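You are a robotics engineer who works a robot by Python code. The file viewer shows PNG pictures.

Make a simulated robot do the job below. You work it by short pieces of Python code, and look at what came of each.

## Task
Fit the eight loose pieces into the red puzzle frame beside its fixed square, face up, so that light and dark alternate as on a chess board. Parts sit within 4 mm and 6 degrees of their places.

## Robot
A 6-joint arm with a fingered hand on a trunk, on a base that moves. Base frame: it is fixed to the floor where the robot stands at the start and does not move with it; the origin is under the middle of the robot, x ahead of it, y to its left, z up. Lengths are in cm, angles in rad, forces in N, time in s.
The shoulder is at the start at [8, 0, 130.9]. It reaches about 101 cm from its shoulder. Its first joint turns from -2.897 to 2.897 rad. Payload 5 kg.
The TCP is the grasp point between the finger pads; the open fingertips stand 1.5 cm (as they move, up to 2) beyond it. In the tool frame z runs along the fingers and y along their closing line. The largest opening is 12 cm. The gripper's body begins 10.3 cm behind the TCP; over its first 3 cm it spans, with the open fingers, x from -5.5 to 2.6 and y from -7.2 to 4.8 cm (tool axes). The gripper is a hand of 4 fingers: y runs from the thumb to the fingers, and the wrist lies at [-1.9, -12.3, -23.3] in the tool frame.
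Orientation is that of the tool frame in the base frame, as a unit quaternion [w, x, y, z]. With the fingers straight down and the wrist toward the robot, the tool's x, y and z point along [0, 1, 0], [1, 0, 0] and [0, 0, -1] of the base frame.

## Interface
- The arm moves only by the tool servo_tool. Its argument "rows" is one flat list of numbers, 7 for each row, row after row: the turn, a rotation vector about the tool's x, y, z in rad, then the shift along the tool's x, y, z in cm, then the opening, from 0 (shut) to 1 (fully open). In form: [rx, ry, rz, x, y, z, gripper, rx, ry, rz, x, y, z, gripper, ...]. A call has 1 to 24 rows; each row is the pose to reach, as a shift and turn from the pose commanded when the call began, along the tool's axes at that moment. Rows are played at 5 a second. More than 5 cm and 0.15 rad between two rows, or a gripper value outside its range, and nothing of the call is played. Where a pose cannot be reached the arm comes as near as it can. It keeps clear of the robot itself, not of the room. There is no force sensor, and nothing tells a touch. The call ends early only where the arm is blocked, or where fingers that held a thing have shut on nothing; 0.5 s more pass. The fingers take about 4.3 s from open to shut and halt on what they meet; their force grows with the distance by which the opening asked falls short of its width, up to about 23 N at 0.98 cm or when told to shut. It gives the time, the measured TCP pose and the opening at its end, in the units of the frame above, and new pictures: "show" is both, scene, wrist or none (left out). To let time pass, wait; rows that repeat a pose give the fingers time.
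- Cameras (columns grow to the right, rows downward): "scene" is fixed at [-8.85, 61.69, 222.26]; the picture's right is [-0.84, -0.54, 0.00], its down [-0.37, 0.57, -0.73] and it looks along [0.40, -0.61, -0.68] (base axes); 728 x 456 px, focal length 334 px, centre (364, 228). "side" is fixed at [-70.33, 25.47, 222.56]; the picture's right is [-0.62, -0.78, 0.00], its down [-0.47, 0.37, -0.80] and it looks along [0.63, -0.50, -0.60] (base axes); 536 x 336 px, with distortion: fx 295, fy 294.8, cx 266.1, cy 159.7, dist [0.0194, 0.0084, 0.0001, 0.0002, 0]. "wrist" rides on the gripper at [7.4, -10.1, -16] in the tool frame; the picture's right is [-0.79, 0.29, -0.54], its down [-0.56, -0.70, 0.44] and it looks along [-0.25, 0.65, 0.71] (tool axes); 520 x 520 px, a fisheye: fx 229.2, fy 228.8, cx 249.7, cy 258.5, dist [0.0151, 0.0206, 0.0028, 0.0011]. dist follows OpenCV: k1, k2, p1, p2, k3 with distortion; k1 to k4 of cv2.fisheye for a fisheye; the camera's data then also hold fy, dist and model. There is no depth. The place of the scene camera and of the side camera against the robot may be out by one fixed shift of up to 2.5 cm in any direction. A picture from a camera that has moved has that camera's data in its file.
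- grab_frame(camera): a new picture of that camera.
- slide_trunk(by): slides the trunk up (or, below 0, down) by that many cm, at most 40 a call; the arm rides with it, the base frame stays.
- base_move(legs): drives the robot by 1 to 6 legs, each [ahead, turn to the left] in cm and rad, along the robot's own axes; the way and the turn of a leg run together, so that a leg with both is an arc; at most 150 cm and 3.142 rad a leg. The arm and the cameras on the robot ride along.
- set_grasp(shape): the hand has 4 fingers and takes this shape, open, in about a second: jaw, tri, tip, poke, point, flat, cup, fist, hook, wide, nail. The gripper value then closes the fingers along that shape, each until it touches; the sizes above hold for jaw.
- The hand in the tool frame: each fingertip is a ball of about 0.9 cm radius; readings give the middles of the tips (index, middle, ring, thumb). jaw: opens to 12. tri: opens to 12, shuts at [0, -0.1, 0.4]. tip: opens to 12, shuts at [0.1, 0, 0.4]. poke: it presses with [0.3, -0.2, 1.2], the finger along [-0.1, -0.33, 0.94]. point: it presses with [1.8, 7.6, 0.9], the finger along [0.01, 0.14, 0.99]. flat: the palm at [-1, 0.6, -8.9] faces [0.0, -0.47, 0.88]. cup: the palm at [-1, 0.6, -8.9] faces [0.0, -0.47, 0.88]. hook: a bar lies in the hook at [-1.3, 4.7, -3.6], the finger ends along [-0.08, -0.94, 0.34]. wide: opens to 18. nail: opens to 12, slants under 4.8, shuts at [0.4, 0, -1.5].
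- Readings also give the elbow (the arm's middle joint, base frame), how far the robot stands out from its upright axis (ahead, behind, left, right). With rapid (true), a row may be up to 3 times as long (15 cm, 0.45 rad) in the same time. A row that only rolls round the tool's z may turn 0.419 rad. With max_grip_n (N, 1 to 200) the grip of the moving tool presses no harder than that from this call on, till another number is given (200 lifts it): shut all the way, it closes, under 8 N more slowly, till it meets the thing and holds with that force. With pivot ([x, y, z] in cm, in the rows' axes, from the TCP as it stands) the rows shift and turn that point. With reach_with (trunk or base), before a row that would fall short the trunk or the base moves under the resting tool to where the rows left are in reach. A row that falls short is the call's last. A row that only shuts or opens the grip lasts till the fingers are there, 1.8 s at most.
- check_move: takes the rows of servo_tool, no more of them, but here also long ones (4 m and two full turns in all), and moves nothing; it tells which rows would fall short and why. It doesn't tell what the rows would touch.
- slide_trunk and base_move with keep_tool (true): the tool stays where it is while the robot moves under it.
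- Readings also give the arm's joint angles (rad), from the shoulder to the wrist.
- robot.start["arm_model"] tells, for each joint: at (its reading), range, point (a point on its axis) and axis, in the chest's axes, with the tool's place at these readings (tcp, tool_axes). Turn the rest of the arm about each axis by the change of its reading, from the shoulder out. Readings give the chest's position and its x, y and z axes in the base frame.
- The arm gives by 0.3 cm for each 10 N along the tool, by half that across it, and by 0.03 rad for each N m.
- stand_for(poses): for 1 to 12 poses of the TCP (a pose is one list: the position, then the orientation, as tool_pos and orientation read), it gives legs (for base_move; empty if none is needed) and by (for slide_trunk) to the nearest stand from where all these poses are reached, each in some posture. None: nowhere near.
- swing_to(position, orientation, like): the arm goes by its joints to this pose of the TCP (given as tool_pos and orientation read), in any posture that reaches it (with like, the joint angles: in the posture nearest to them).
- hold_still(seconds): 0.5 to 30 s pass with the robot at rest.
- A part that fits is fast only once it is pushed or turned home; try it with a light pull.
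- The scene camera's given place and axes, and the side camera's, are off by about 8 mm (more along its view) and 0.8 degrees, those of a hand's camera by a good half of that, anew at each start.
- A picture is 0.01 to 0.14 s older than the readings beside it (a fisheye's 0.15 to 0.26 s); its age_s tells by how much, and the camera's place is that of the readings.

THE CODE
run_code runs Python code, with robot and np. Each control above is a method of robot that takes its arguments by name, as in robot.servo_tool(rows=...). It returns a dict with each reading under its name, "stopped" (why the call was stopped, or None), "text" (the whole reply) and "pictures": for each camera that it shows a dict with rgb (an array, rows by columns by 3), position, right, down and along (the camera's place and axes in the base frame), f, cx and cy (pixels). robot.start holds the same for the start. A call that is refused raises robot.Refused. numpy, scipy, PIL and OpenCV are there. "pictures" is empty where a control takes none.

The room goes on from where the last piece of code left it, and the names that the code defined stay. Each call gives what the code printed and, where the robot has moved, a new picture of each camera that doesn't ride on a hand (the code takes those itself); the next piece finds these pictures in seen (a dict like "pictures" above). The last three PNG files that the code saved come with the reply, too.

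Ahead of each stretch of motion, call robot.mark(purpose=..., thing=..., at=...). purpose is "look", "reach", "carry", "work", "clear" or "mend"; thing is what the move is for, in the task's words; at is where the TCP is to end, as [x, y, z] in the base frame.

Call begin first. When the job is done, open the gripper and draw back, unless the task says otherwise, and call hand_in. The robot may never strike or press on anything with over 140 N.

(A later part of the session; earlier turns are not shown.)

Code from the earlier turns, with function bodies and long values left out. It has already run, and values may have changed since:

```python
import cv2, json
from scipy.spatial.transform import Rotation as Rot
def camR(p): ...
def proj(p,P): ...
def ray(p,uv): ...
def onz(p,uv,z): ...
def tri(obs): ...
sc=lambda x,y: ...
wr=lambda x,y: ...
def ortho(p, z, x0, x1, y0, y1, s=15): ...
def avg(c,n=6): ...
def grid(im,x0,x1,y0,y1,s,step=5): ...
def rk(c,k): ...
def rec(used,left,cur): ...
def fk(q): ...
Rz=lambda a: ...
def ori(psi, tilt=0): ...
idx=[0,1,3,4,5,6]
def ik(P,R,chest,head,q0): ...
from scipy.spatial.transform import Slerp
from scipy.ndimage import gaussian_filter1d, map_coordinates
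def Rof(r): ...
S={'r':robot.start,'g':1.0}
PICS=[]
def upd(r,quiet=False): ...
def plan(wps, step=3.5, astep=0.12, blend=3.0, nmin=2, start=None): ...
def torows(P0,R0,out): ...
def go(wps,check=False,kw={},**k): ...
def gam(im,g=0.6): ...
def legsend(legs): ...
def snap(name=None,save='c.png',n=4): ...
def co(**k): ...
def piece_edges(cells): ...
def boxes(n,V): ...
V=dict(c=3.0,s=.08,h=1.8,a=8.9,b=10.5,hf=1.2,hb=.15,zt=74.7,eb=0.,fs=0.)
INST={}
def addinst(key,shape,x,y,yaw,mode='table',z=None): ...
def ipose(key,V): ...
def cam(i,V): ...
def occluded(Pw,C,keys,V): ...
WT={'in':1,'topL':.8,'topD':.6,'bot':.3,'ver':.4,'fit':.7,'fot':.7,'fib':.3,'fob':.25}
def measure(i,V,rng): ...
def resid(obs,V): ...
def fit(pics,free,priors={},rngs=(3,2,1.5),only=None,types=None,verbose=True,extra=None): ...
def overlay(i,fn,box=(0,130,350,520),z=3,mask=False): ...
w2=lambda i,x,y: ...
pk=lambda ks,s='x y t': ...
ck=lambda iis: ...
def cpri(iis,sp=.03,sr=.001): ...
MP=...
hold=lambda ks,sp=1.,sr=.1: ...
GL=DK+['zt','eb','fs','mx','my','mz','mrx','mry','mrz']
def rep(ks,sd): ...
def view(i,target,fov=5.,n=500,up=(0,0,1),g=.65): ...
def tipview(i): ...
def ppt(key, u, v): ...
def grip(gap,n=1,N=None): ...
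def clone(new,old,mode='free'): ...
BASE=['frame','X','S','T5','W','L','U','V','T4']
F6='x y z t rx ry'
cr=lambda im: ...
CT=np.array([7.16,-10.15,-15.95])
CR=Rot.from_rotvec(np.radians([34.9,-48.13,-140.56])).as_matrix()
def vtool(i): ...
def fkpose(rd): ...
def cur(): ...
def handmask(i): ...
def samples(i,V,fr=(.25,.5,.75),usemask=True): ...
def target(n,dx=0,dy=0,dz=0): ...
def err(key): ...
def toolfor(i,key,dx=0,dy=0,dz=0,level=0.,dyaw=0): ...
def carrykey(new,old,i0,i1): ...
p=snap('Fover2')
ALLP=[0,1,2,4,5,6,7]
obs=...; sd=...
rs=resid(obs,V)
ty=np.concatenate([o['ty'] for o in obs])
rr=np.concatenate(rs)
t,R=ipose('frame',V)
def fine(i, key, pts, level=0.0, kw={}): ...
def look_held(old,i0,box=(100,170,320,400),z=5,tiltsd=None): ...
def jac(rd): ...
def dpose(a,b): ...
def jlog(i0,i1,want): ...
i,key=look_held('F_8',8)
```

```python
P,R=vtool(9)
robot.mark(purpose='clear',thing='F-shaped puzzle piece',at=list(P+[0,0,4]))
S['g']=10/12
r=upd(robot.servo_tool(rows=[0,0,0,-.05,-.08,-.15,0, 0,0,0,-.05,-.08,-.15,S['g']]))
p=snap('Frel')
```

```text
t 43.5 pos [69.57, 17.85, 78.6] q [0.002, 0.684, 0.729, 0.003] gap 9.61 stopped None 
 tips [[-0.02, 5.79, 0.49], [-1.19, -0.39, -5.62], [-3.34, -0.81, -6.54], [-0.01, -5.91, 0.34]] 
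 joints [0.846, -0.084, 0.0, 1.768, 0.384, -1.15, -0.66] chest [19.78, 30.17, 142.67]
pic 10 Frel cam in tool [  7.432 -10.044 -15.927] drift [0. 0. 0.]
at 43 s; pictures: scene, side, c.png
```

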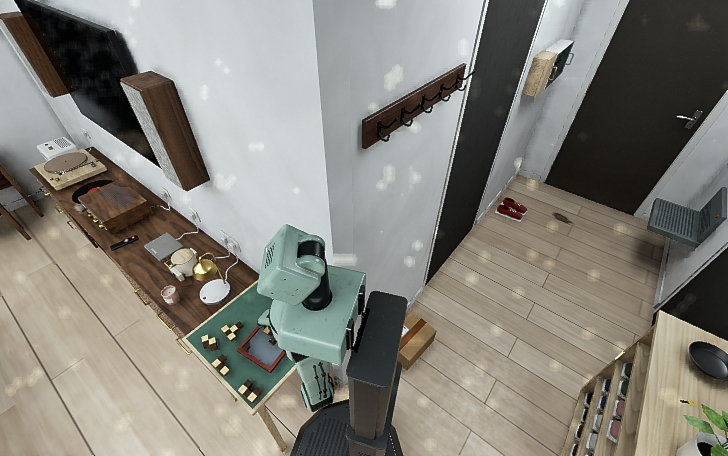

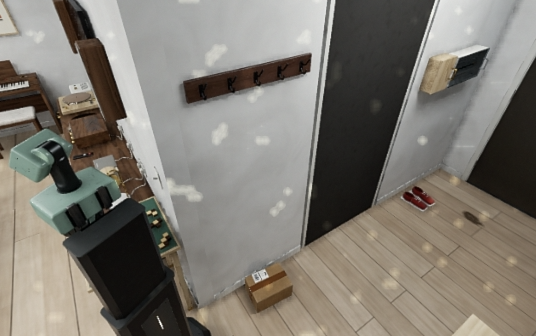

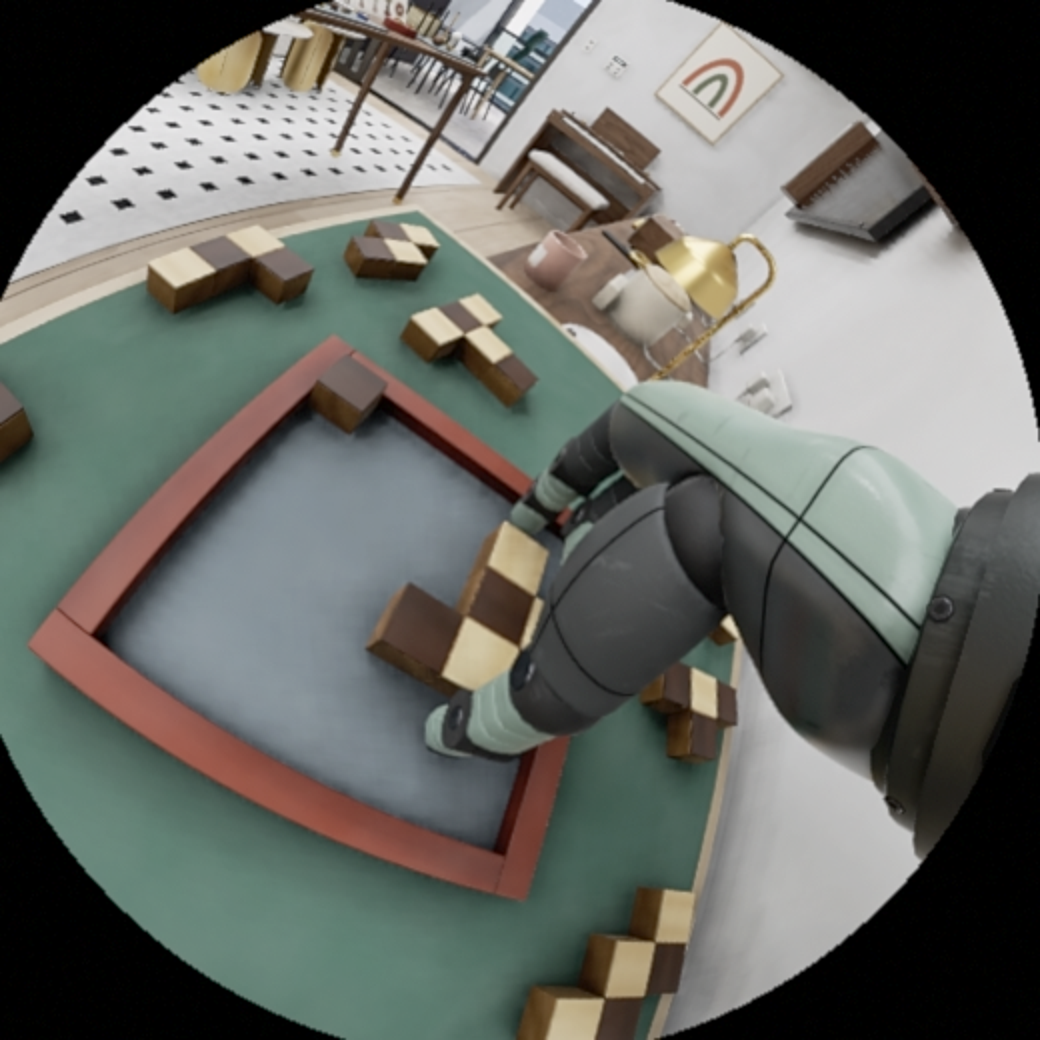

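```python
clone('F_10','F_9'); PICS[10]['keys']=BASE+['F_10']
obs,sd=fit([10],ck([10])+pk(['F_10'],F6),cpri([10],.15,.004)); err('F_10'); print(vtool(10)[0]-vtool(9)[0])
clone('Fi','F_10','in'); BASE.append('Fi'); PICS[10]['keys']=list(BASE)
obs,sd=fit([10],ck([10])+pk(['Fi']),cpri([10],.15,.004)); err('Fi')
def plan(wps,step=3.5,astep=0.12,blend=3.0,start=None,tail=True):
    P0,R0=cur() if start is None else start
    Ps=[P0]+[np.array(w[0],float) for w in wps]; Rs=[R0]+[w[1] for w in wps]; Gs=[S['g']]
    for w in wps: Gs.append(Gs[-1] if w[2] is None else w[2]/12)
    L=[max(np.linalg.norm(Ps[i+1]-Ps[i])/step,np.linalg.norm(Rot.from_matrix(Rs[i].T@Rs[i+1]).as_rotvec())/astep,abs(Gs[i+1]-Gs[i])/.046,1e-3) for i in range(len(wps))]
    s=np.r_[0,np.cumsum(L)]; N=900; u=np.linspace(0,s[-1],N)
    P=np.stack([np.interp(u,s,[p[k] for p in Ps]) for k in range(3)],1)
    if len(wps)>1 and blend>0:
        sig=min(blend/step/s[-1]*N/2,N/8); pad=int(4*sig)+1
        Q=np.r_[2*P[0]-P[pad:0:-1],P,2*P[-1]-P[-2:-pad-2:-1]]
        P=gaussian_filter1d(Q,sig,axis=0)[pad:pad+N]
    sl=Slerp(s,Rot.from_matrix(np.array(Rs)))
    a=[.2,.45,.75]; b=[.75,.5,.3,.14,.04,.01] if tail else [.7,.4,.15]
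    v=np.array(a+[1]*max(0,int(np.ceil(s[-1]-sum(a)-sum(b))))+b); t=np.minimum(np.cumsum(v)/v.sum()*s[-1],s[-1])
    return P0,R0,[(np.array([np.interp(x,u,P[:,k]) for k in range(3)]),sl(x).as_matrix(),float(np.interp(x,s,Gs))) for x in t]
def grasp_pose(key,u,v,dpsi=0,tilt=0,depth=.42,tipz=.5):
    R=ori(np.degrees(V[key+'.t'])+dpsi,tilt); G=ppt(key,u,v); G[2]+=V['h']-depth
    return G-R@np.array([0,-.05,tipz]),R
def look(box=(0,130,350,520),z=3,refit=[]):
    p=snap('look',None); i=len(PICS)-1; p['keys']=list(BASE)
    fit([i],ck([i]),cpri([i],.15,.004),rngs=(4,3),verbose=False)
    obs,sd=fit([i],ck([i])+pk(refit),cpri([i],.15,.004))
    for k in refit: rep(pk([k]),sd)
    P,R=vtool(i); Pf,Rf=fkpose(p['read']); print('vis',P,'vis-fk',P-Pf,np.degrees(Rot.from_matrix(R@Rf.T).as_rotvec()))
    if 'want' in S: print('vis-want',P-S['want'][0],np.degrees(Rot.from_matrix(R@S['want'][1].T).as_rotvec())); del S['want']
    overlay(i,'c.png',box,z); return i
P,R=vtool(10); T,RT=grasp_pose('U',0,-.2); print(T)
robot.mark(purpose='reach',thing='U-shaped puzzle piece',at=list(T))
go([(P+[0,0,4],R,10),(T+[0,0,4.5],RT,10.4),(T,RT,10.4)],step=3,blend=2,start=(P,R)); S['want']=(T,RT)
i=look(refit=['U'])
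```

```text
n 456 med abs px 0.129
F_10 offset in frame [-0.222 -0.011  0.117] rot deg [-0.429  0.113  0.151]
[ 0.021  0.023 -0.054]
n 456 med abs px 0.133
Fi offset in frame [-0.147 -0.048  0.   ] rot deg [0.    0.    0.039]
[59.21  42.325 78.228]
t 45.5 pos [64.93, 28.47, 82.7] q [0.001, 0.691, 0.723, 0.001] gap 10.02 stopped None 
 tips [[0.01, 5.95, 0.58], [-1.19, -0.39, -5.62], [-3.3, -0.87, -6.5], [0.03, -6.13, 0.27]] 
 joints [0.571, -0.29, 0.0, 2.072, 0.197, -1.164, -0.323] chest [19.82, 30.14, 142.67]
pic 11 look cam in tool [  7.341  -9.95  -16.033] drift [0. 0. 0.]
n 380 med abs px 0.134
U.x=59.165(0.019)  U.y=42.855(0.015)  U.t=-0.219(0.172)
vis [64.929 28.52  82.639] vis-fk [0.049 0.115 0.035] [-0.182  0.023 -0.032]
vis-want [  5.719 -13.806   4.411] [-0.151 -0.054  2.922]
at 45 s; pictures: scene, side, c.png
```

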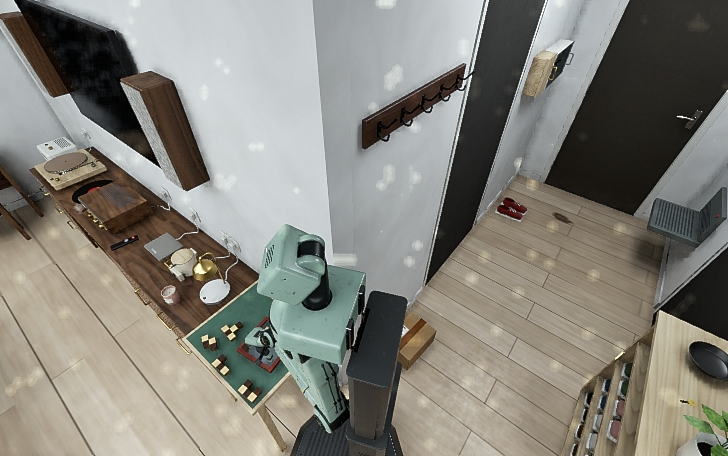

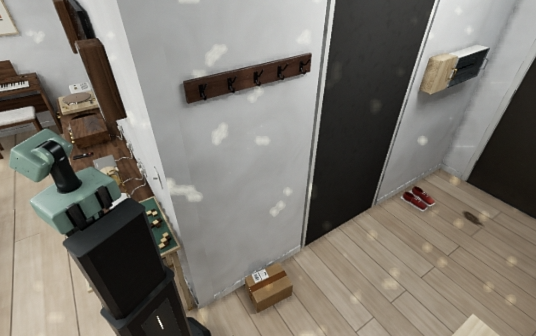

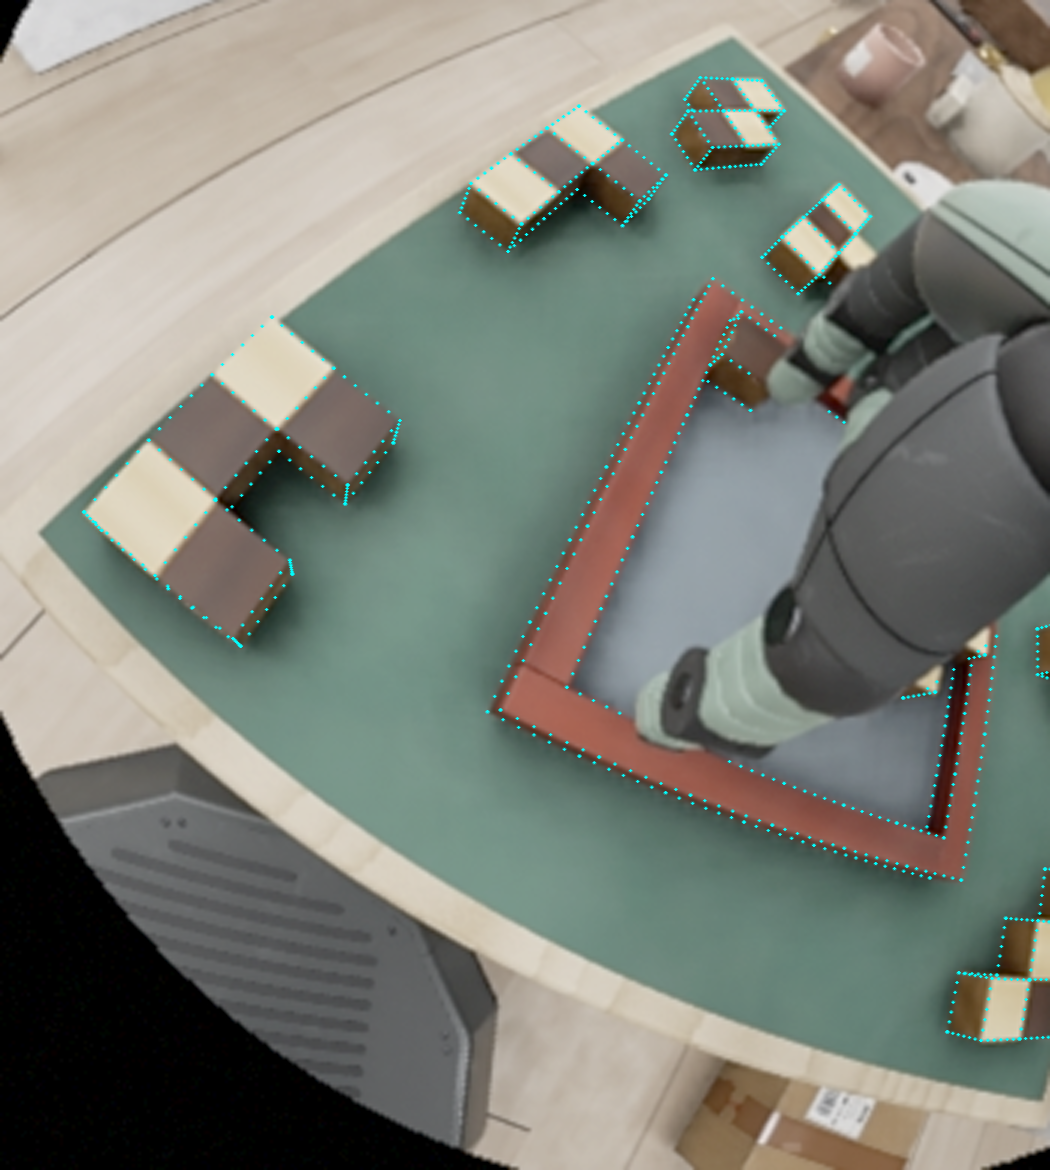

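```python
print(S['r']['text'])
o=go([(T+[0,0,4.5],RT,10.4),(T,RT,10.4)],step=3,blend=2,check=True)
```

```text
clock: 45.5
tool_pos: [64.93, 28.47, 82.7]
orientation: [0.001, 0.691, 0.723, 0.001]
finger_gap: 10.02
shape: tip
fingertips: [[0.01, 5.95, 0.58], [-1.19, -0.39, -5.62], [-3.3, -0.87, -6.5], [0.03, -6.13, 0.27]]
joint angles: [0.571, -0.29, 0.0, 2.072, 0.197, -1.164, -0.323]
elbow: [19.84, 34.48, 102.42]
out of reach, approached as far as the arm can: row 8 (row 8: the arm would meet the robot's body; short by 3.2 cm and 0.0 rad)
joints allow a turn about the tool's z of: [0.0, -1.571]
trunk travel left (down, up): [-70.6, 13.4]
robot x, y, heading: [19.55, 30.59, 0.315]
stands out: [49.6, 29.6, 33.8, 33.8]
chest position: [19.82, 30.14, 142.67]
chest axes: [[0.9516, 0.3072, -0.0002], [-0.3072, 0.9516, 0.0003], [0.0003, -0.0002, 1.0]]
13 would fall short: row 1, 2, 3, 4, 5, 6, 7, 8, 9, 10, 11, 12, 13 (row 1: the arm would meet the robot's body; short by 0.3 cm and 0.0 rad; the last pose is in reach with the trunk moved by -20.0 cm; with reach_with the robot looks for a place from which the rows are in reach)
fingertips at the last pose, as now bent (base frame): [[65.5, 42.1, 77.7], [59.0, 41.0, 83.8], [58.5, 38.9, 84.7], [53.4, 42.3, 77.9]]
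at 45 s; pictures: scene, side
```

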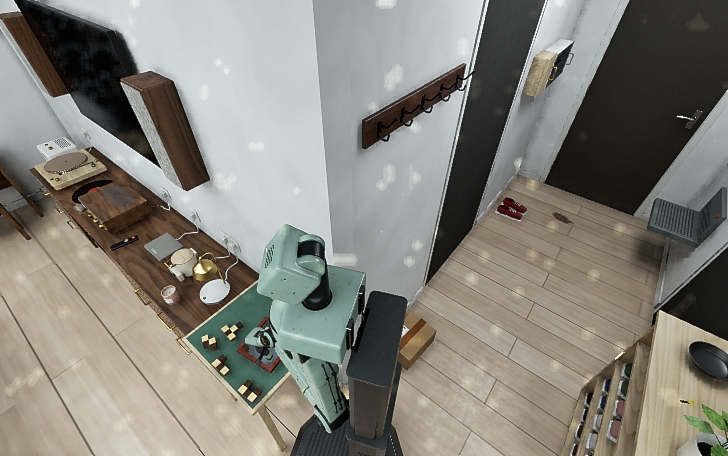

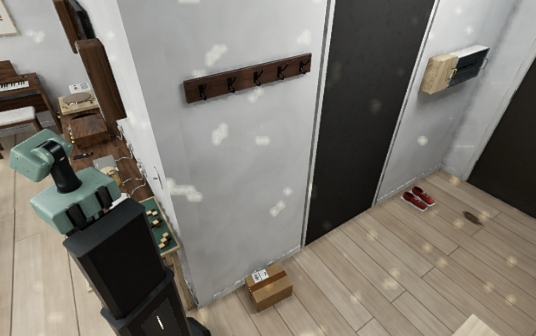

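```python
HEAD=np.arctan2(S['r']['chest axes'][0][1],S['r']['chest axes'][0][0])
def trace(poses,dz=0,q=None,pr=True):
    q=np.array(S['r']['joint angles']) if q is None else q; ch=np.array(S['r']['chest position'])+[0,0,dz]
    for P,R in poses:
        q,e,pts=ik(P,R,ch,HEAD,q)
        if pr: print(np.round(P,1),q[idx],'err',round(e,3),'elbow x',(Rz(-HEAD)@(pts[3]-ch))[0].round(1),'wrist',pts[5].round(0))
    return q
for dz in (0,4):
  for tilt in (0,8):
    print(dz,tilt)
    T,RT=grasp_pose('U',0,-.2,180,tilt)
    trace([([64,34,82],ori(45,tilt/4)),([62,38,82],ori(90,tilt/2)),([60,41,82],ori(135,tilt)),(T+[0,0,3],RT),(T,RT),([67,30,82.5],ori(135,tilt)),([75,18,82],ori(93,tilt)),([75,18,79],ori(93,tilt))],dz)
for dz in (2,4,6):
    print(dz)
    for a in [('T5',0,-1,-90,0),('T5',0,-1,-90,-8),('S',0,-.5,90,0),('S',0,-.5,90,8)]: trace([grasp_pose(*a)],dz,np.array([0.3,.6,0,.8,0,-1.2,0]))
```

```text
0 0
[64 34 82] [ 0.6   -0.181  1.964  0.561 -1.458 -1.044] err 0.0 elbow x 5.1 wrist [ 57.  24. 105.]
[62 38 82] [ 0.498 -0.018  1.802  0.663 -1.852 -1.589] err 0.0 elbow x 10.7 wrist [ 64.  26. 105.]
[60 41 82] [ 0.276  0.035  1.714  0.538 -2.007 -2.105] err 0.179 elbow x 13.1 wrist [ 67.  34. 104.]
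[59.1 42.3 81.2] [ 0.036  0.005  1.699  0.193 -2.007 -2.764] err 0.388 elbow x 12.1 wrist [ 64.  43. 103.]
[59.1 42.3 78.2] [ 0.039  0.069  1.542  0.187 -2.007 -2.785] err 0.296 elbow x 14.6 wrist [ 67.  44. 100.]
[67.  30.  82.5] [ 0.503  0.231  1.452  0.426 -2.007 -2.364] err 0.268 elbow x 19.4 wrist [ 74.  24. 104.]
[75 18 82] [ 0.802  0.497  1.087  0.575 -1.898 -2.012] err 0.0 elbow x 23.8 wrist [ 78.   6. 105.]
[75 18 79] [ 0.802  0.512  0.974  0.559 -1.814 -2.067] err 0.0 elbow x 24.2 wrist [ 78.   6. 102.]
0 8
[64 34 82] [ 0.587 -0.199  1.981  0.543 -1.426 -1.052] err 0.0 elbow x 4.5 wrist [ 56.  25. 105.]
[62 38 82] [ 0.507 -0.057  1.846  0.666 -1.806 -1.634] err 0.0 elbow x 9.3 wrist [ 62.  26. 105.]
[60 41 82] [ 0.334  0.005  1.759  0.601 -2.007 -2.199] err 0.113 elbow x 11.9 wrist [ 66.  32. 105.]
[59.1 42.2 81.2] [ 0.11  -0.01   1.72   0.289 -2.007 -2.845] err 0.369 elbow x 11.4 wrist [ 64.  40. 103.]
[59.1 42.2 78.2] [ 0.113  0.048  1.573  0.278 -2.007 -2.875] err 0.281 elbow x 13.8 wrist [ 67.  40. 100.]
[67.  30.  82.5] [ 0.56   0.187  1.524  0.51  -2.007 -2.442] err 0.22 elbow x 17.6 wrist [ 72.  21. 104.]
[75 18 82] [ 0.833  0.413  1.224  0.631 -1.86  -2.075] err 0.0 elbow x 21.4 wrist [ 74.   6. 105.]
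[75 18 79] [ 0.833  0.422  1.123  0.617 -1.785 -2.131] err 0.0 elbow x 21.6 wrist [ 74.   6. 102.]
4 0
[64 34 82] [ 0.6   -0.185  1.851  0.571 -1.358 -1.108] err 0.0 elbow x 4.9 wrist [ 57.  24. 105.]
[62 38 82] [ 0.498 -0.022  1.69   0.646 -1.76  -1.662] err 0.0 elbow x 10.6 wrist [ 64.  26. 105.]
[60 41 82] [ 0.282  0.089  1.55   0.514 -2.007 -2.175] err 0.066 elbow x 15.2 wrist [ 69.  34. 105.]
[59.1 42.3 81.2] [ 0.041  0.092  1.486  0.185 -2.007 -2.793] err 0.263 elbow x 15.6 wrist [ 68.  44. 103.]
[59.1 42.3 78.2] [ 0.046  0.164  1.315  0.179 -2.007 -2.819] err 0.156 elbow x 18.4 wrist [ 70.  44. 100.]
[67.  30.  82.5] [ 0.505  0.304  1.249  0.397 -2.007 -2.432] err 0.129 elbow x 21.9 wrist [ 76.  23. 105.]
[75 18 82] [ 0.802  0.519  0.931  0.555 -1.784 -2.086] err 0.0 elbow x 24.4 wrist [ 78.   6. 105.]
[75 18 79] [ 0.802  0.555  0.778  0.545 -1.684 -2.149] err 0.0 elbow x 25.2 wrist [ 78.   6. 102.]
4 8
[64 34 82] [ 0.587 -0.203  1.868  0.555 -1.326 -1.115] err 0.0 elbow x 4.3 wrist [ 56.  25. 105.]
[62 38 82] [ 0.507 -0.062  1.734  0.652 -1.713 -1.707] err 0.0 elbow x 9.2 wrist [ 62.  26. 105.]
[60 41 82] [ 0.341  0.053  1.605  0.577 -2.007 -2.274] err 0.008 elbow x 13.7 wrist [ 68.  31. 105.]
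[59.1 42.2 81.2] [ 0.114  0.07   1.52   0.274 -2.007 -2.885] err 0.249 elbow x 14.7 wrist [ 67.  41. 103.]
[59.1 42.2 78.2] [ 0.119  0.137  1.358  0.263 -2.007 -2.92 ] err 0.147 elbow x 17.3 wrist [ 70.  41. 100.]
[67.  30.  82.5] [ 0.561  0.249  1.344  0.478 -2.007 -2.514] err 0.095 elbow x 19.7 wrist [ 74.  21. 105.]
[75 18 82] [ 0.833  0.427  1.085  0.613 -1.758 -2.15 ] err 0.0 elbow x 21.7 wrist [ 74.   6. 105.]
[75 18 79] [ 0.833  0.449  0.959  0.605 -1.673 -2.21 ] err 0.0 elbow x 22.2 wrist [ 74.   6. 102.]
2
[86.6 25.9 78.2] [ 0.216  0.671  0.602 -0.62  -1.493  1.966] err 0.0 elbow x 35.7 wrist [ 87.  38. 102.]
[86.5 25.9 78.2] [ 0.201  0.532  0.839 -0.658 -1.479  2.008] err 0.0 elbow x 31.5 wrist [ 84.  39. 101.]
[90.7 36.8 78.2] [ 0.437  0.643  0.655  0.665 -1.112 -1.414] err 0.0 elbow x 32.9 wrist [ 86.  25. 102.]
[90.6 36.8 78.2] [ 0.414  0.511  0.892  0.607 -1.073 -1.398] err 0.0 elbow x 29.3 wrist [ 83.  27. 102.]
4
[86.6 25.9 78.2] [ 0.216  0.753  0.374 -0.632 -1.374  2.053] err 0.0 elbow x 37.9 wrist [ 87.  38. 102.]
[86.5 25.9 78.2] [ 0.201  0.564  0.721 -0.664 -1.411  2.061] err 0.0 elbow x 32.5 wrist [ 84.  39. 101.]
[90.7 36.8 78.2] [ 0.437  0.703  0.474  0.707 -1.019 -1.502] err 0.0 elbow x 34.5 wrist [ 86.  25. 102.]
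[90.6 36.8 78.2] [ 0.414  0.537  0.785  0.635 -1.008 -1.452] err 0.0 elbow x 30.1 wrist [ 83.  27. 102.]
6
[86.6 25.9 78.2] [ 0.219  0.804  0.208 -0.649 -1.257  2.123] err 0.032 elbow x 39.2 wrist [ 86.  38. 102.]
[86.5 25.9 78.2] [ 0.201  0.615  0.562 -0.678 -1.326  2.13 ] err 0.0 elbow x 34.1 wrist [ 84.  39. 101.]
[90.7 36.8 78.2] [ 0.435  0.801  0.208  0.789 -0.88  -1.643] err 0.02 elbow x 36.9 wrist [ 86.  25. 102.]
[90.6 36.8 78.2] [ 0.414  0.577  0.65   0.675 -0.932 -1.523] err 0.0 elbow x 31.3 wrist [ 83.  27. 102.]
at 45 s; pictures: none, as the robot has not moved
```

```python
def q7(P,R):
    x,y,z,w=Rot.from_matrix(R).as_quat(); return [float(v) for v in list(P)+[w,x,y,z]]
GR={'U':('U',0,-.2,0,0),'V':('V',-.5,.2,0,14),'T5':('T5',0,-1,-90,0),'T4':('T4',-.5,0,0,16),'S':('S',0,-.5,90,0),'L':('L',0,-.15,0,6),'W':('W',-.5,0,0,12)}
def place_pose(n,dz=.4):
    T,RT=grasp_pose(*GR[n]); t,R=ipose(n,V); tt,Rt=target(n,0,0,dz); return tt+Rt@R.T@(T-t),Rt@R.T@RT
up=lambda pr,h:(pr[0]+[0,0,h],pr[1])
poses=[up(grasp_pose(*GR['U']),4),grasp_pose(*GR['U']),grasp_pose(*GR['V']),grasp_pose(*GR['T5']),grasp_pose(*GR['S']),up(grasp_pose(*GR['W']),3),place_pose('V',3),place_pose('W',3),place_pose('L',3),place_pose('T4',3),place_pose('S',3)]
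print(robot.stand_for(poses=[q7(*p) for p in poses])['text'])
for b,dz in [(8,-5),(9,-7)]:
    print(b,dz); ch=np.array(S['r']['chest position'])+[-b*np.cos(HEAD),-b*np.sin(HEAD),dz]
    for P,R in poses:
        q,e,pts=ik(P,R,ch,HEAD,[0.3,0.5,0,1.2,0,-1.0,0]); print(np.round(P,1),q[idx],'err',round(e,3),'elbow x',(Rz(-HEAD)@(pts[3]-ch))[0].round(1),'wrist',pts[5].round(0))
```

```text
legs: None
by: None
8 -5
[59.2 42.3 82.2] [-0.05  -0.196  2.133 -0.224 -1.329  0.352] err 0.0 elbow x 3.9 wrist [ 47.  40. 106.]
[59.2 42.3 78.2] [-0.05  -0.216  2.03  -0.233 -1.211  0.381] err 0.0 elbow x 3.1 wrist [ 47.  40. 102.]
[82.4  0.4 78.2] [ 0.781  0.486  1.134  0.096 -0.942 -0.545] err 0.0 elbow x 23.9 wrist [ 70.   5. 101.]
[86.6 25.9 78.2] [ 0.194  0.981  0.208 -0.618 -1.4    2.037] err 0.047 elbow x 43.3 wrist [ 85.  38. 102.]
[90.7 36.8 78.2] [ 0.385  0.976  0.208  0.701 -0.977 -1.455] err 0.02 elbow x 41.3 wrist [ 86.  25. 102.]
[55.4  4.  81.2] [ 1.123 -0.092  2.002  0.385 -1.352 -0.944] err 0.0 elbow x 8.0 wrist [ 43.   6. 104.]
[72.6 27.8 81.9] [ 0.132  0.49   1.236 -0.67  -1.962  1.422] err 0.0 elbow x 30.4 wrist [ 76.  40. 105.]
[64.  21.7 81.9] [ 0.225  0.228  1.64  -0.711 -1.986  1.271] err 0.0 elbow x 20.6 wrist [ 66.  34. 105.]
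[61.2 25.8 81.9] [ 0.691  0.186  1.702  0.693 -2.002 -1.78 ] err 0.0 elbow x 16.7 wrist [ 61.  14. 105.]
[64.4 16.1 81.9] [ 0.342  0.271  1.571 -0.728 -1.945  1.148] err 0.0 elbow x 21.8 wrist [ 68.  29. 105.]
[66.4 27.4 81.9] [ 0.1    0.187  1.698 -0.683 -1.912  1.497] err 0.0 elbow x 19.3 wrist [ 64.  40. 105.]
9 -7
[59.2 42.3 82.2] [-0.049 -0.156  2.158 -0.22  -1.392  0.336] err 0.0 elbow x 5.5 wrist [ 47.  40. 106.]
[59.2 42.3 78.2] [-0.049 -0.182  2.06  -0.227 -1.272  0.364] err 0.0 elbow x 4.4 wrist [ 47.  40. 102.]
[82.4  0.4 78.2] [ 0.769  0.505  1.161  0.083 -0.986 -0.525] err 0.0 elbow x 24.6 wrist [ 70.   5. 101.]
[86.6 25.9 78.2] [ 0.191  1.01   0.208 -0.615 -1.427  2.022] err 0.046 elbow x 43.9 wrist [ 85.  38. 102.]
[90.7 36.8 78.2] [ 0.38   1.006  0.208  0.689 -1.    -1.428] err 0.017 elbow x 41.9 wrist [ 86.  25. 102.]
[55.4  4.  81.2] [ 1.096 -0.069  2.038  0.367 -1.399 -0.898] err 0.0 elbow x 8.5 wrist [ 43.   6. 104.]
[72.6 27.8 81.9] [ 0.13   0.521  1.242 -0.68  -1.992  1.398] err 0.0 elbow x 31.4 wrist [ 76.  40. 105.]
[64.  21.7 81.9] [ 0.221  0.253  1.659 -0.725 -2.007  1.242] err 0.018 elbow x 21.6 wrist [ 66.  34. 105.]
[61.2 25.8 81.9] [ 0.677  0.203  1.732  0.707 -2.007 -1.735] err 0.028 elbow x 17.3 wrist [ 61.  14. 105.]
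[64.4 16.1 81.9] [ 0.335  0.303  1.584 -0.74  -1.983  1.121] err 0.0 elbow x 23.0 wrist [ 68.  29. 105.]
[66.4 27.4 81.9] [ 0.097  0.222  1.711 -0.695 -1.95   1.466] err 0.0 elbow x 20.7 wrist [ 64.  40. 105.]
at 45 s; pictures: scene, side
```

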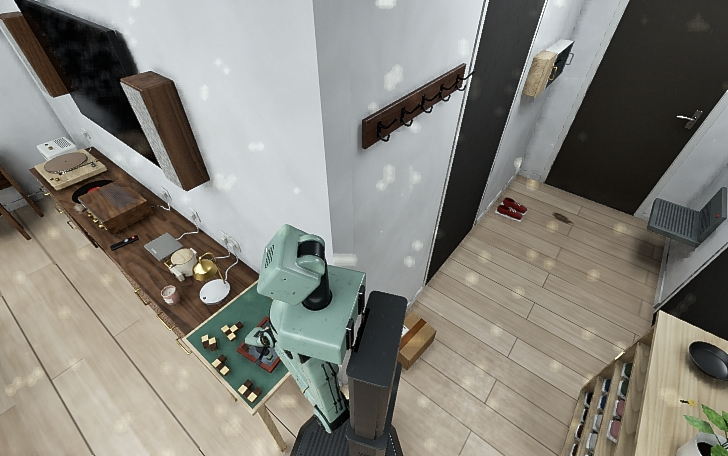

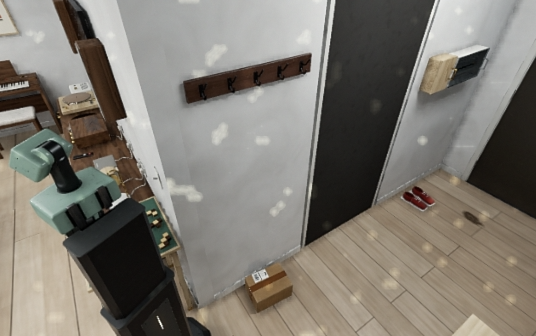

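```python
def go(wps,check=False,kw={},**k):
    P0,R0,out=plan(wps,**k)
    o=out if len(out)<=24 else out[::-1][::2][::-1]
    t=robot.check_move(rows=torows(P0,R0,o))['text']
    if check or 'every row is in reach' not in t:
        print(len(out),t)
        if check: return out
        raise RuntimeError('not moved')
    print('rows',len(out))
    while out:
        o,out=out[:24],out[24:]
        r=robot.servo_tool(rows=torows(P0,R0,o),**kw); P0,R0,S['g']=o[-1]
        bad=r['stopped'] or 'out of reach' in r['text']
        upd(r,quiet=bool(out) and not bad)
        if bad: print(r['text']); raise RuntimeError('ended early')
    S['want']=(P0,R0); return r
T,RT=grasp_pose('U',0,-.2)
robot.mark(purpose='reach',thing='U-shaped puzzle piece',at=list(T))
r=upd(robot.base_move(legs=[[-8,0]])); S['g']=10.2/12
HEAD=np.arctan2(S['r']['chest axes'][0][1],S['r']['chest axes'][0][0])
go([(T+[0,0,4],RT,10.4),(T+[0,0,.1],RT,10.4)],step=3,blend=2)
i=look(refit=['U'])
```

```text
t 46.7 pos [57.51, 26.1, 82.41] q [-0.001, 0.694, 0.72, 0.0] gap 10.02 stopped None 
 tips [[0.01, 5.95, 0.58], [-1.19, -0.39, -5.62], [-3.3, -0.87, -6.5], [0.03, -6.13, 0.27]] 
 joints [0.569, -0.288, 0.0, 2.072, 0.192, -1.162, -0.312] chest [12.47, 27.87, 142.62]
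13 would fall short: row 2, 3, 4, 5, 6, 7, 8, 9, 10, 11, 12, 13 (row 2: the arm would meet the robot's body; short by 1.5 cm and 0.0 rad; another posture of the arm reaches the last pose; with reach_with the robot looks for a place from which the rows are in reach)
fingertips at the last pose, as now bent (base frame): [[65.1, 42.3, 77.9], [58.6, 41.1, 84.0], [58.1, 39.0, 84.9], [53.0, 42.3, 78.1]]
Traceback (most recent call last):
  File "code28", line 22, in <module>
    go([(T+[0,0,4],RT,10.4),(T+[0,0,.1],RT,10.4)],step=3,blend=2)
    ~~^^^^^^^^^^^^^^^^^^^^^^^^^^^^^^^^^^^^^^^^^^^^^^^^^^^^^^^^^^^
  File "code28", line 9, in go
    raise RuntimeError('not moved')
RuntimeError: not moved
at 47 s; pictures: scene, side
```

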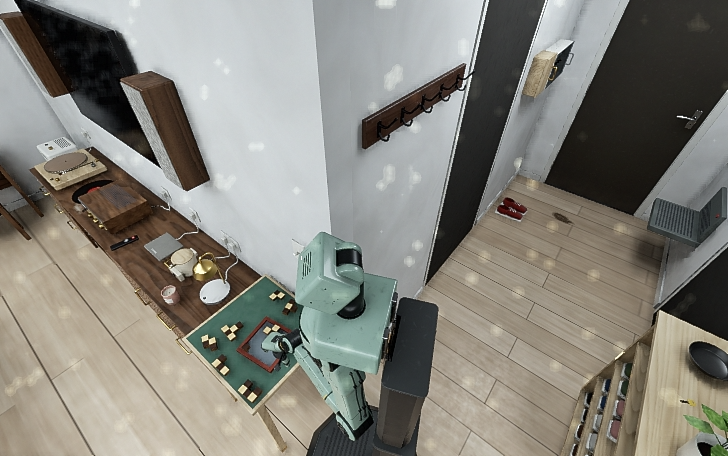

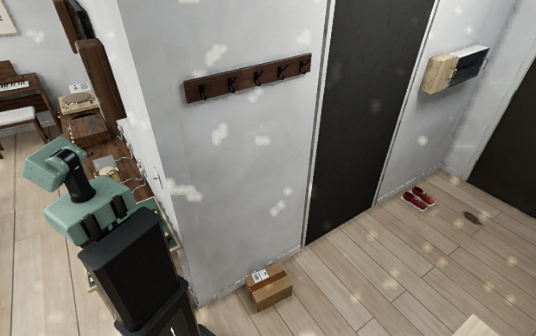

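```python
for vx in (60.5,61.5,62.5):
    wps=[([vx,31,82.5],ori(2),10.3),(T+[.3,0,4],RT,10.4),(T+[0,0,.1],RT,10.4)]
    P0,R0,out=plan(wps,step=3,blend=2.5); t=robot.check_move(rows=torows(P0,R0,out))['text']; print(vx,t)
    if 'every row is in reach' in t:
        go(wps,step=3,blend=2.5); i=look(refit=['U']); break
```

```text
60.5 every row is in reach
fingertips at the last pose, as now bent (base frame): [[65.1, 42.3, 77.9], [58.6, 41.1, 84.0], [58.1, 39.0, 84.9], [53.0, 42.3, 78.1]]
rows 13
t 49.4 pos [58.99, 42.11, 78.45] q [0.001, 0.71, 0.704, 0.002] gap 10.22 stopped None 
 tips [[0.03, 6.09, 0.45], [-1.19, -0.39, -5.62], [-3.3, -0.87, -6.5], [-0.02, -6.18, 0.31]] 
 joints [-0.042, -0.23, 0.0, 1.901, -0.244, -1.066, 0.415] chest [12.25, 27.86, 142.61]
pic 12 look cam in tool [  7.437 -10.071 -16.034] drift [0. 0. 0.]
n 224 med abs px 0.122
U.x=59.186(0.026)  U.y=42.843(0.028)  U.t=-0.232(0.214)
vis [59.173 42.131 78.427] vis-fk [ 0.049 -0.126  0.038] [-0.111  0.057 -0.095]
vis-want [-0.04  -0.166  0.099] [ 0.114 -0.125 -0.247]
at 49 s; pictures: scene, side, c.png
```

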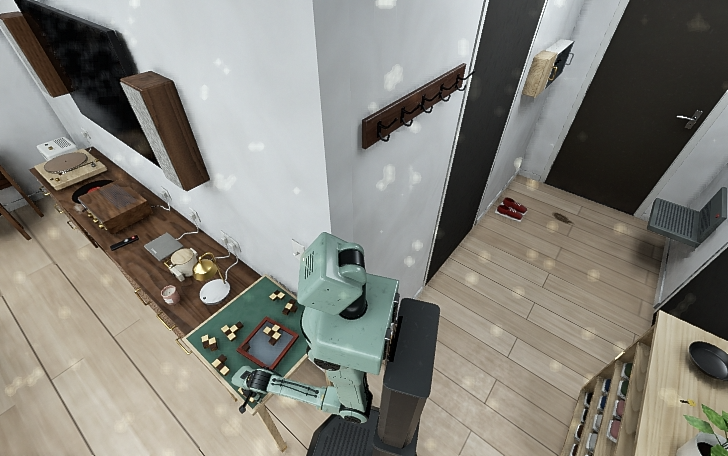

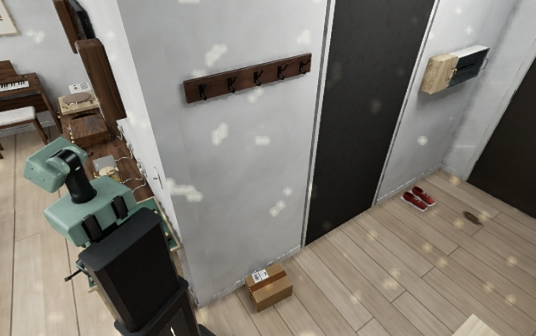

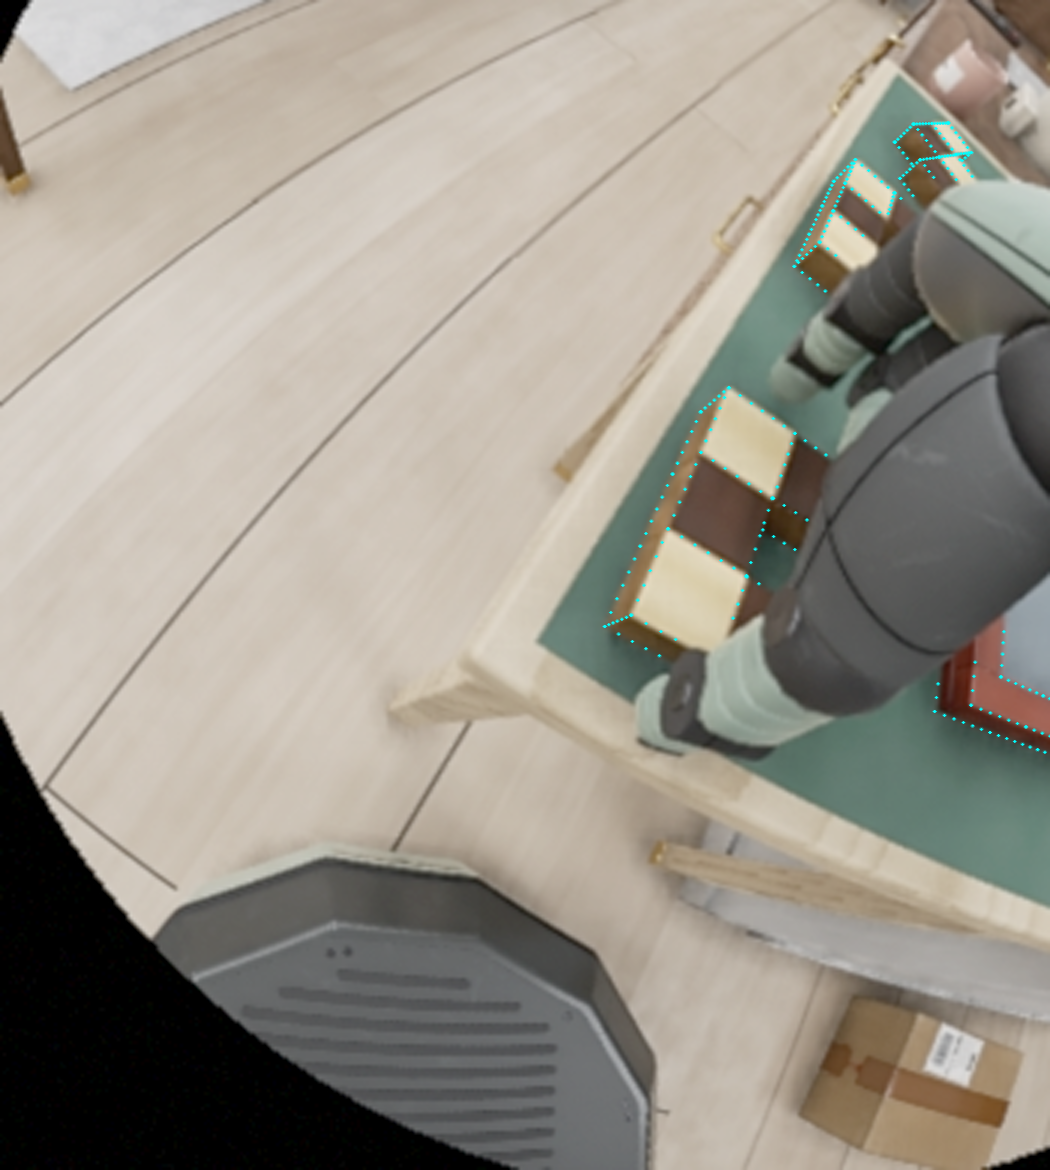

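```python
def close_on(i,T,N=10,lat=0.):
    P,R=vtool(i); d=T-P; d[:2]*=lat; d=list(R.T@d)
    r=upd(robot.servo_tool(rows=[0,0,0]+d+[S['g']]+([0,0,0]+d+[0])*3,max_grip_n=N)); S['g']=0; S.pop('want',None)
def look_grip(n,box=(100,170,320,400),z=5):
    p=snap('grip',None); i=len(PICS)-1; key=n+'_%d'%i
    if n in BASE: BASE.remove(n)
    clone(key,n); p['keys']=BASE+[key]
    pri={**cpri([i],.15,.003),key+'.z':(V['zt'],.01),key+'.rx':(0,.002),key+'.ry':(0,.002)}
    obs,sd=fit([i],ck([i])+pk([key],F6),pri,rngs=(4,3,2,1.5)); rep(pk([key],F6),sd)
    P,R=vtool(i); t,Rp=ipose(key,V); print('vis',P,'in hand',R.T@(t-P),'up',R.T@Rp[:,2],'x',R.T@Rp[:,0])
    print('tip depth under top',[round(V['zt']+V['h']-(P+R@p['tips'][j])[2],2) for j in (0,3)])
    overlay(i,'c.png',box,z); return i,key
close_on(12,T-[0,0,.02])
i,key=look_grip('U')
```

```text
t 51.7 pos [59.07, 42.19, 78.09] q [0.001, 0.71, 0.704, 0.002] gap 7.78 stopped None 
 tips [[-0.02, 5.02, 0.53], [-1.14, -0.44, -6.63], [-3.28, -0.73, -7.55], [-0.08, -4.68, 0.33]] 
 joints [-0.042, -0.23, 0.0, 1.895, -0.246, -1.059, 0.417] chest [12.26, 27.87, 142.61]
pic 13 grip cam in tool [  7.249 -10.177 -16.048] drift [0. 0. 0.]
n 222 med abs px 0.129
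U_13.x=59.502(0.026)  U_13.y=42.829(0.027)  U_13.z=76.286(0.010)  U_13.t=-0.201(0.229)  U_13.rx=-0.006(0.113)  U_13.ry=0.011(0.109)
vis [59.18  42.131 78.177] in hand [0.694 0.313 1.894] up [ 0.003  0.002 -1.   ] x [0.004 1.    0.002]
tip depth under top [np.float64(0.49), np.float64(0.31)]
at 52 s; pictures: scene, side, c.png
```

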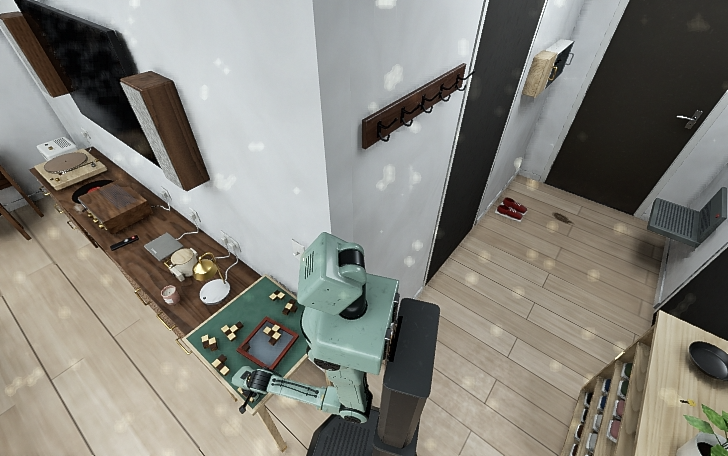

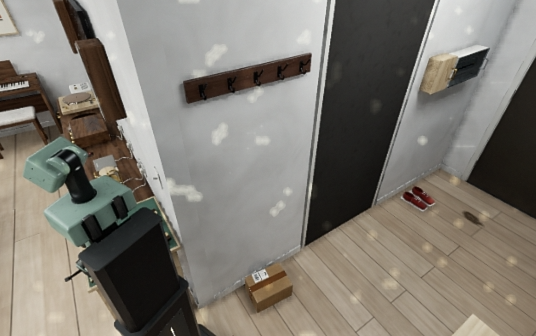

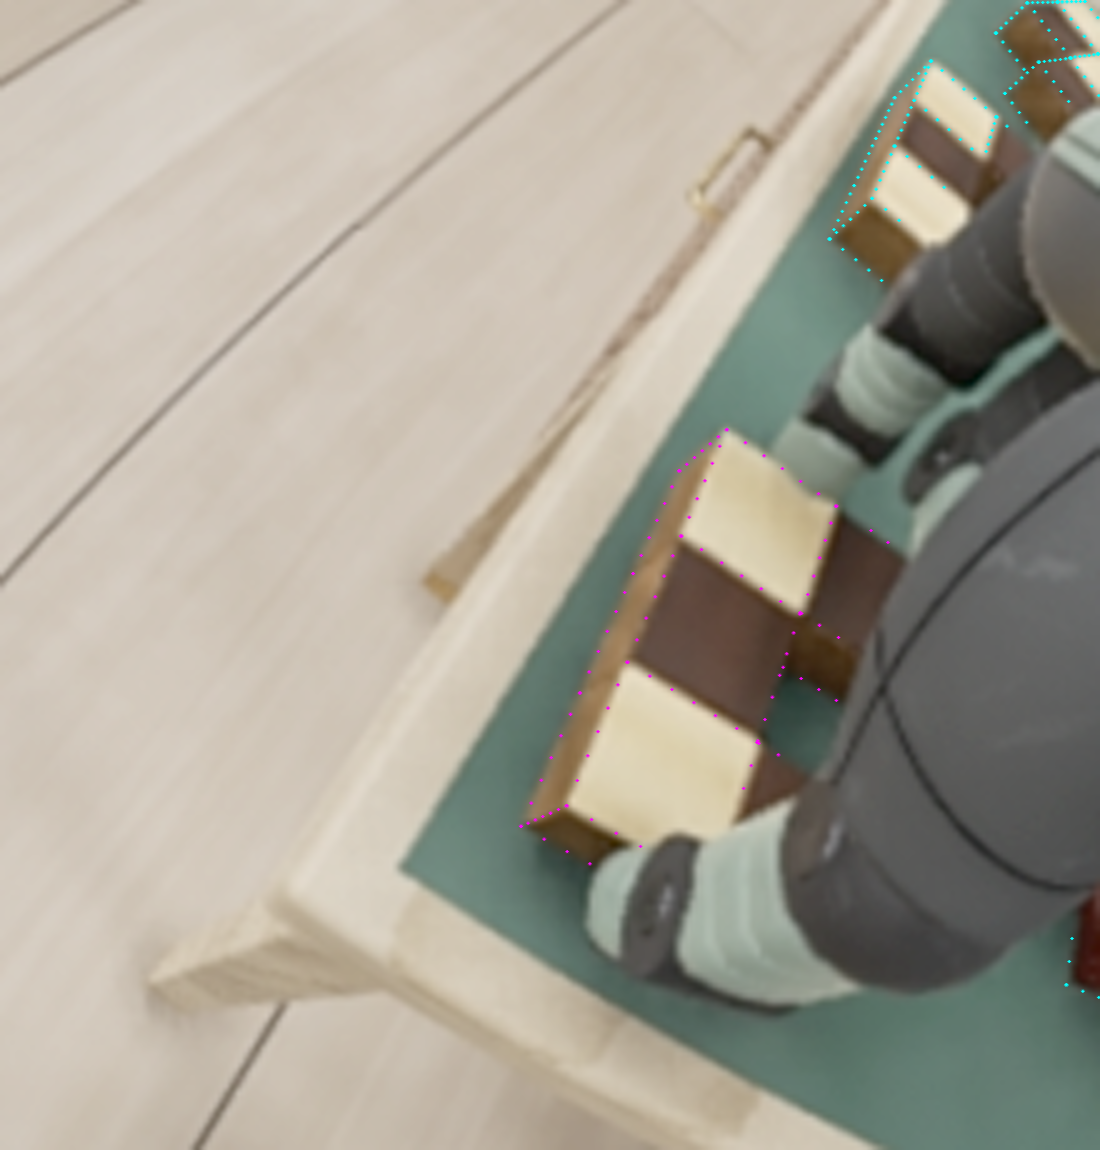

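```python
_hm=handmask
def handmask(i):
    p=PICS[i]
    if p.get('m2'): return p['mask']
    m=np.ascontiguousarray(_hm(i)); cm=dict(position=CT,right=CR[0],down=CR[1],along=CR[2],f=p['f'],fy=p['fy'],cx=p['cx'],cy=p['cy'],dist=p['dist'],model='fisheye')
    uv=proj(cm,p['tips'][0]+[0,-.2,-.1]); cv2.circle(m,(int(round(uv[0])),int(round(uv[1]))),9,1,-1); p['mask']=m; p['m2']=True; return m
P,R=vtool(13); T,RT=toolfor(13,'U_13',-.03,-.03,2.4)
robot.mark(purpose='carry',thing='U-shaped puzzle piece',at=list(T-[0,0,2]))
Rm=Slerp([0,1],Rot.from_matrix([R,RT]))
go([(P+[0,0,4.3],R,0),(T+[0,0,2.2],RT,0),(T,RT,0)],step=3,blend=2,start=(P,R))
i,key=look_held('U_13',13,(60,170,400,520),3)
```

```text
rows 21
t 56.2 pos [74.46, 18.75, 81.37] q [0.002, 1.0, 0.031, 0.0] gap 7.85 stopped None 
 tips [[-0.02, 5.02, 0.53], [-1.16, -0.28, -6.87], [-3.36, -0.55, -7.76], [-0.07, -4.7, 0.43]] 
 joints [0.3, 0.358, 0.0, 1.292, -0.651, -1.604, 1.484] chest [12.28, 27.85, 142.61]
pic 14 U_13 cam in tool [  7.365 -10.081 -16.   ] drift [0. 0. 0.]
carried: U_14 offset in frame [0.079 0.396 2.508] rot deg [-0.064  0.321  0.438]
n 282 med abs px 0.155
U_14.x=75.411(0.047)  U_14.y=18.709(0.086)  U_14.z=79.567(0.106)  U_14.t=-86.401(0.267)  U_14.rx=0.079(0.619)  U_14.ry=-0.009(0.679)
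U_14 offset in frame [0.14  0.465 2.579] rot deg [ 0.079 -0.013  0.234]
vis-fk [-0.028  0.159 -0.031] [0.116 0.141 0.001]
vis-want [0.098 0.429 0.115] [-0.082  0.308  0.468]
in hand [0.749 0.245 1.826] up [-0.003  0.004 -1.   ] x [0.    1.    0.004]
at 56 s; pictures: scene, side, c.png
```

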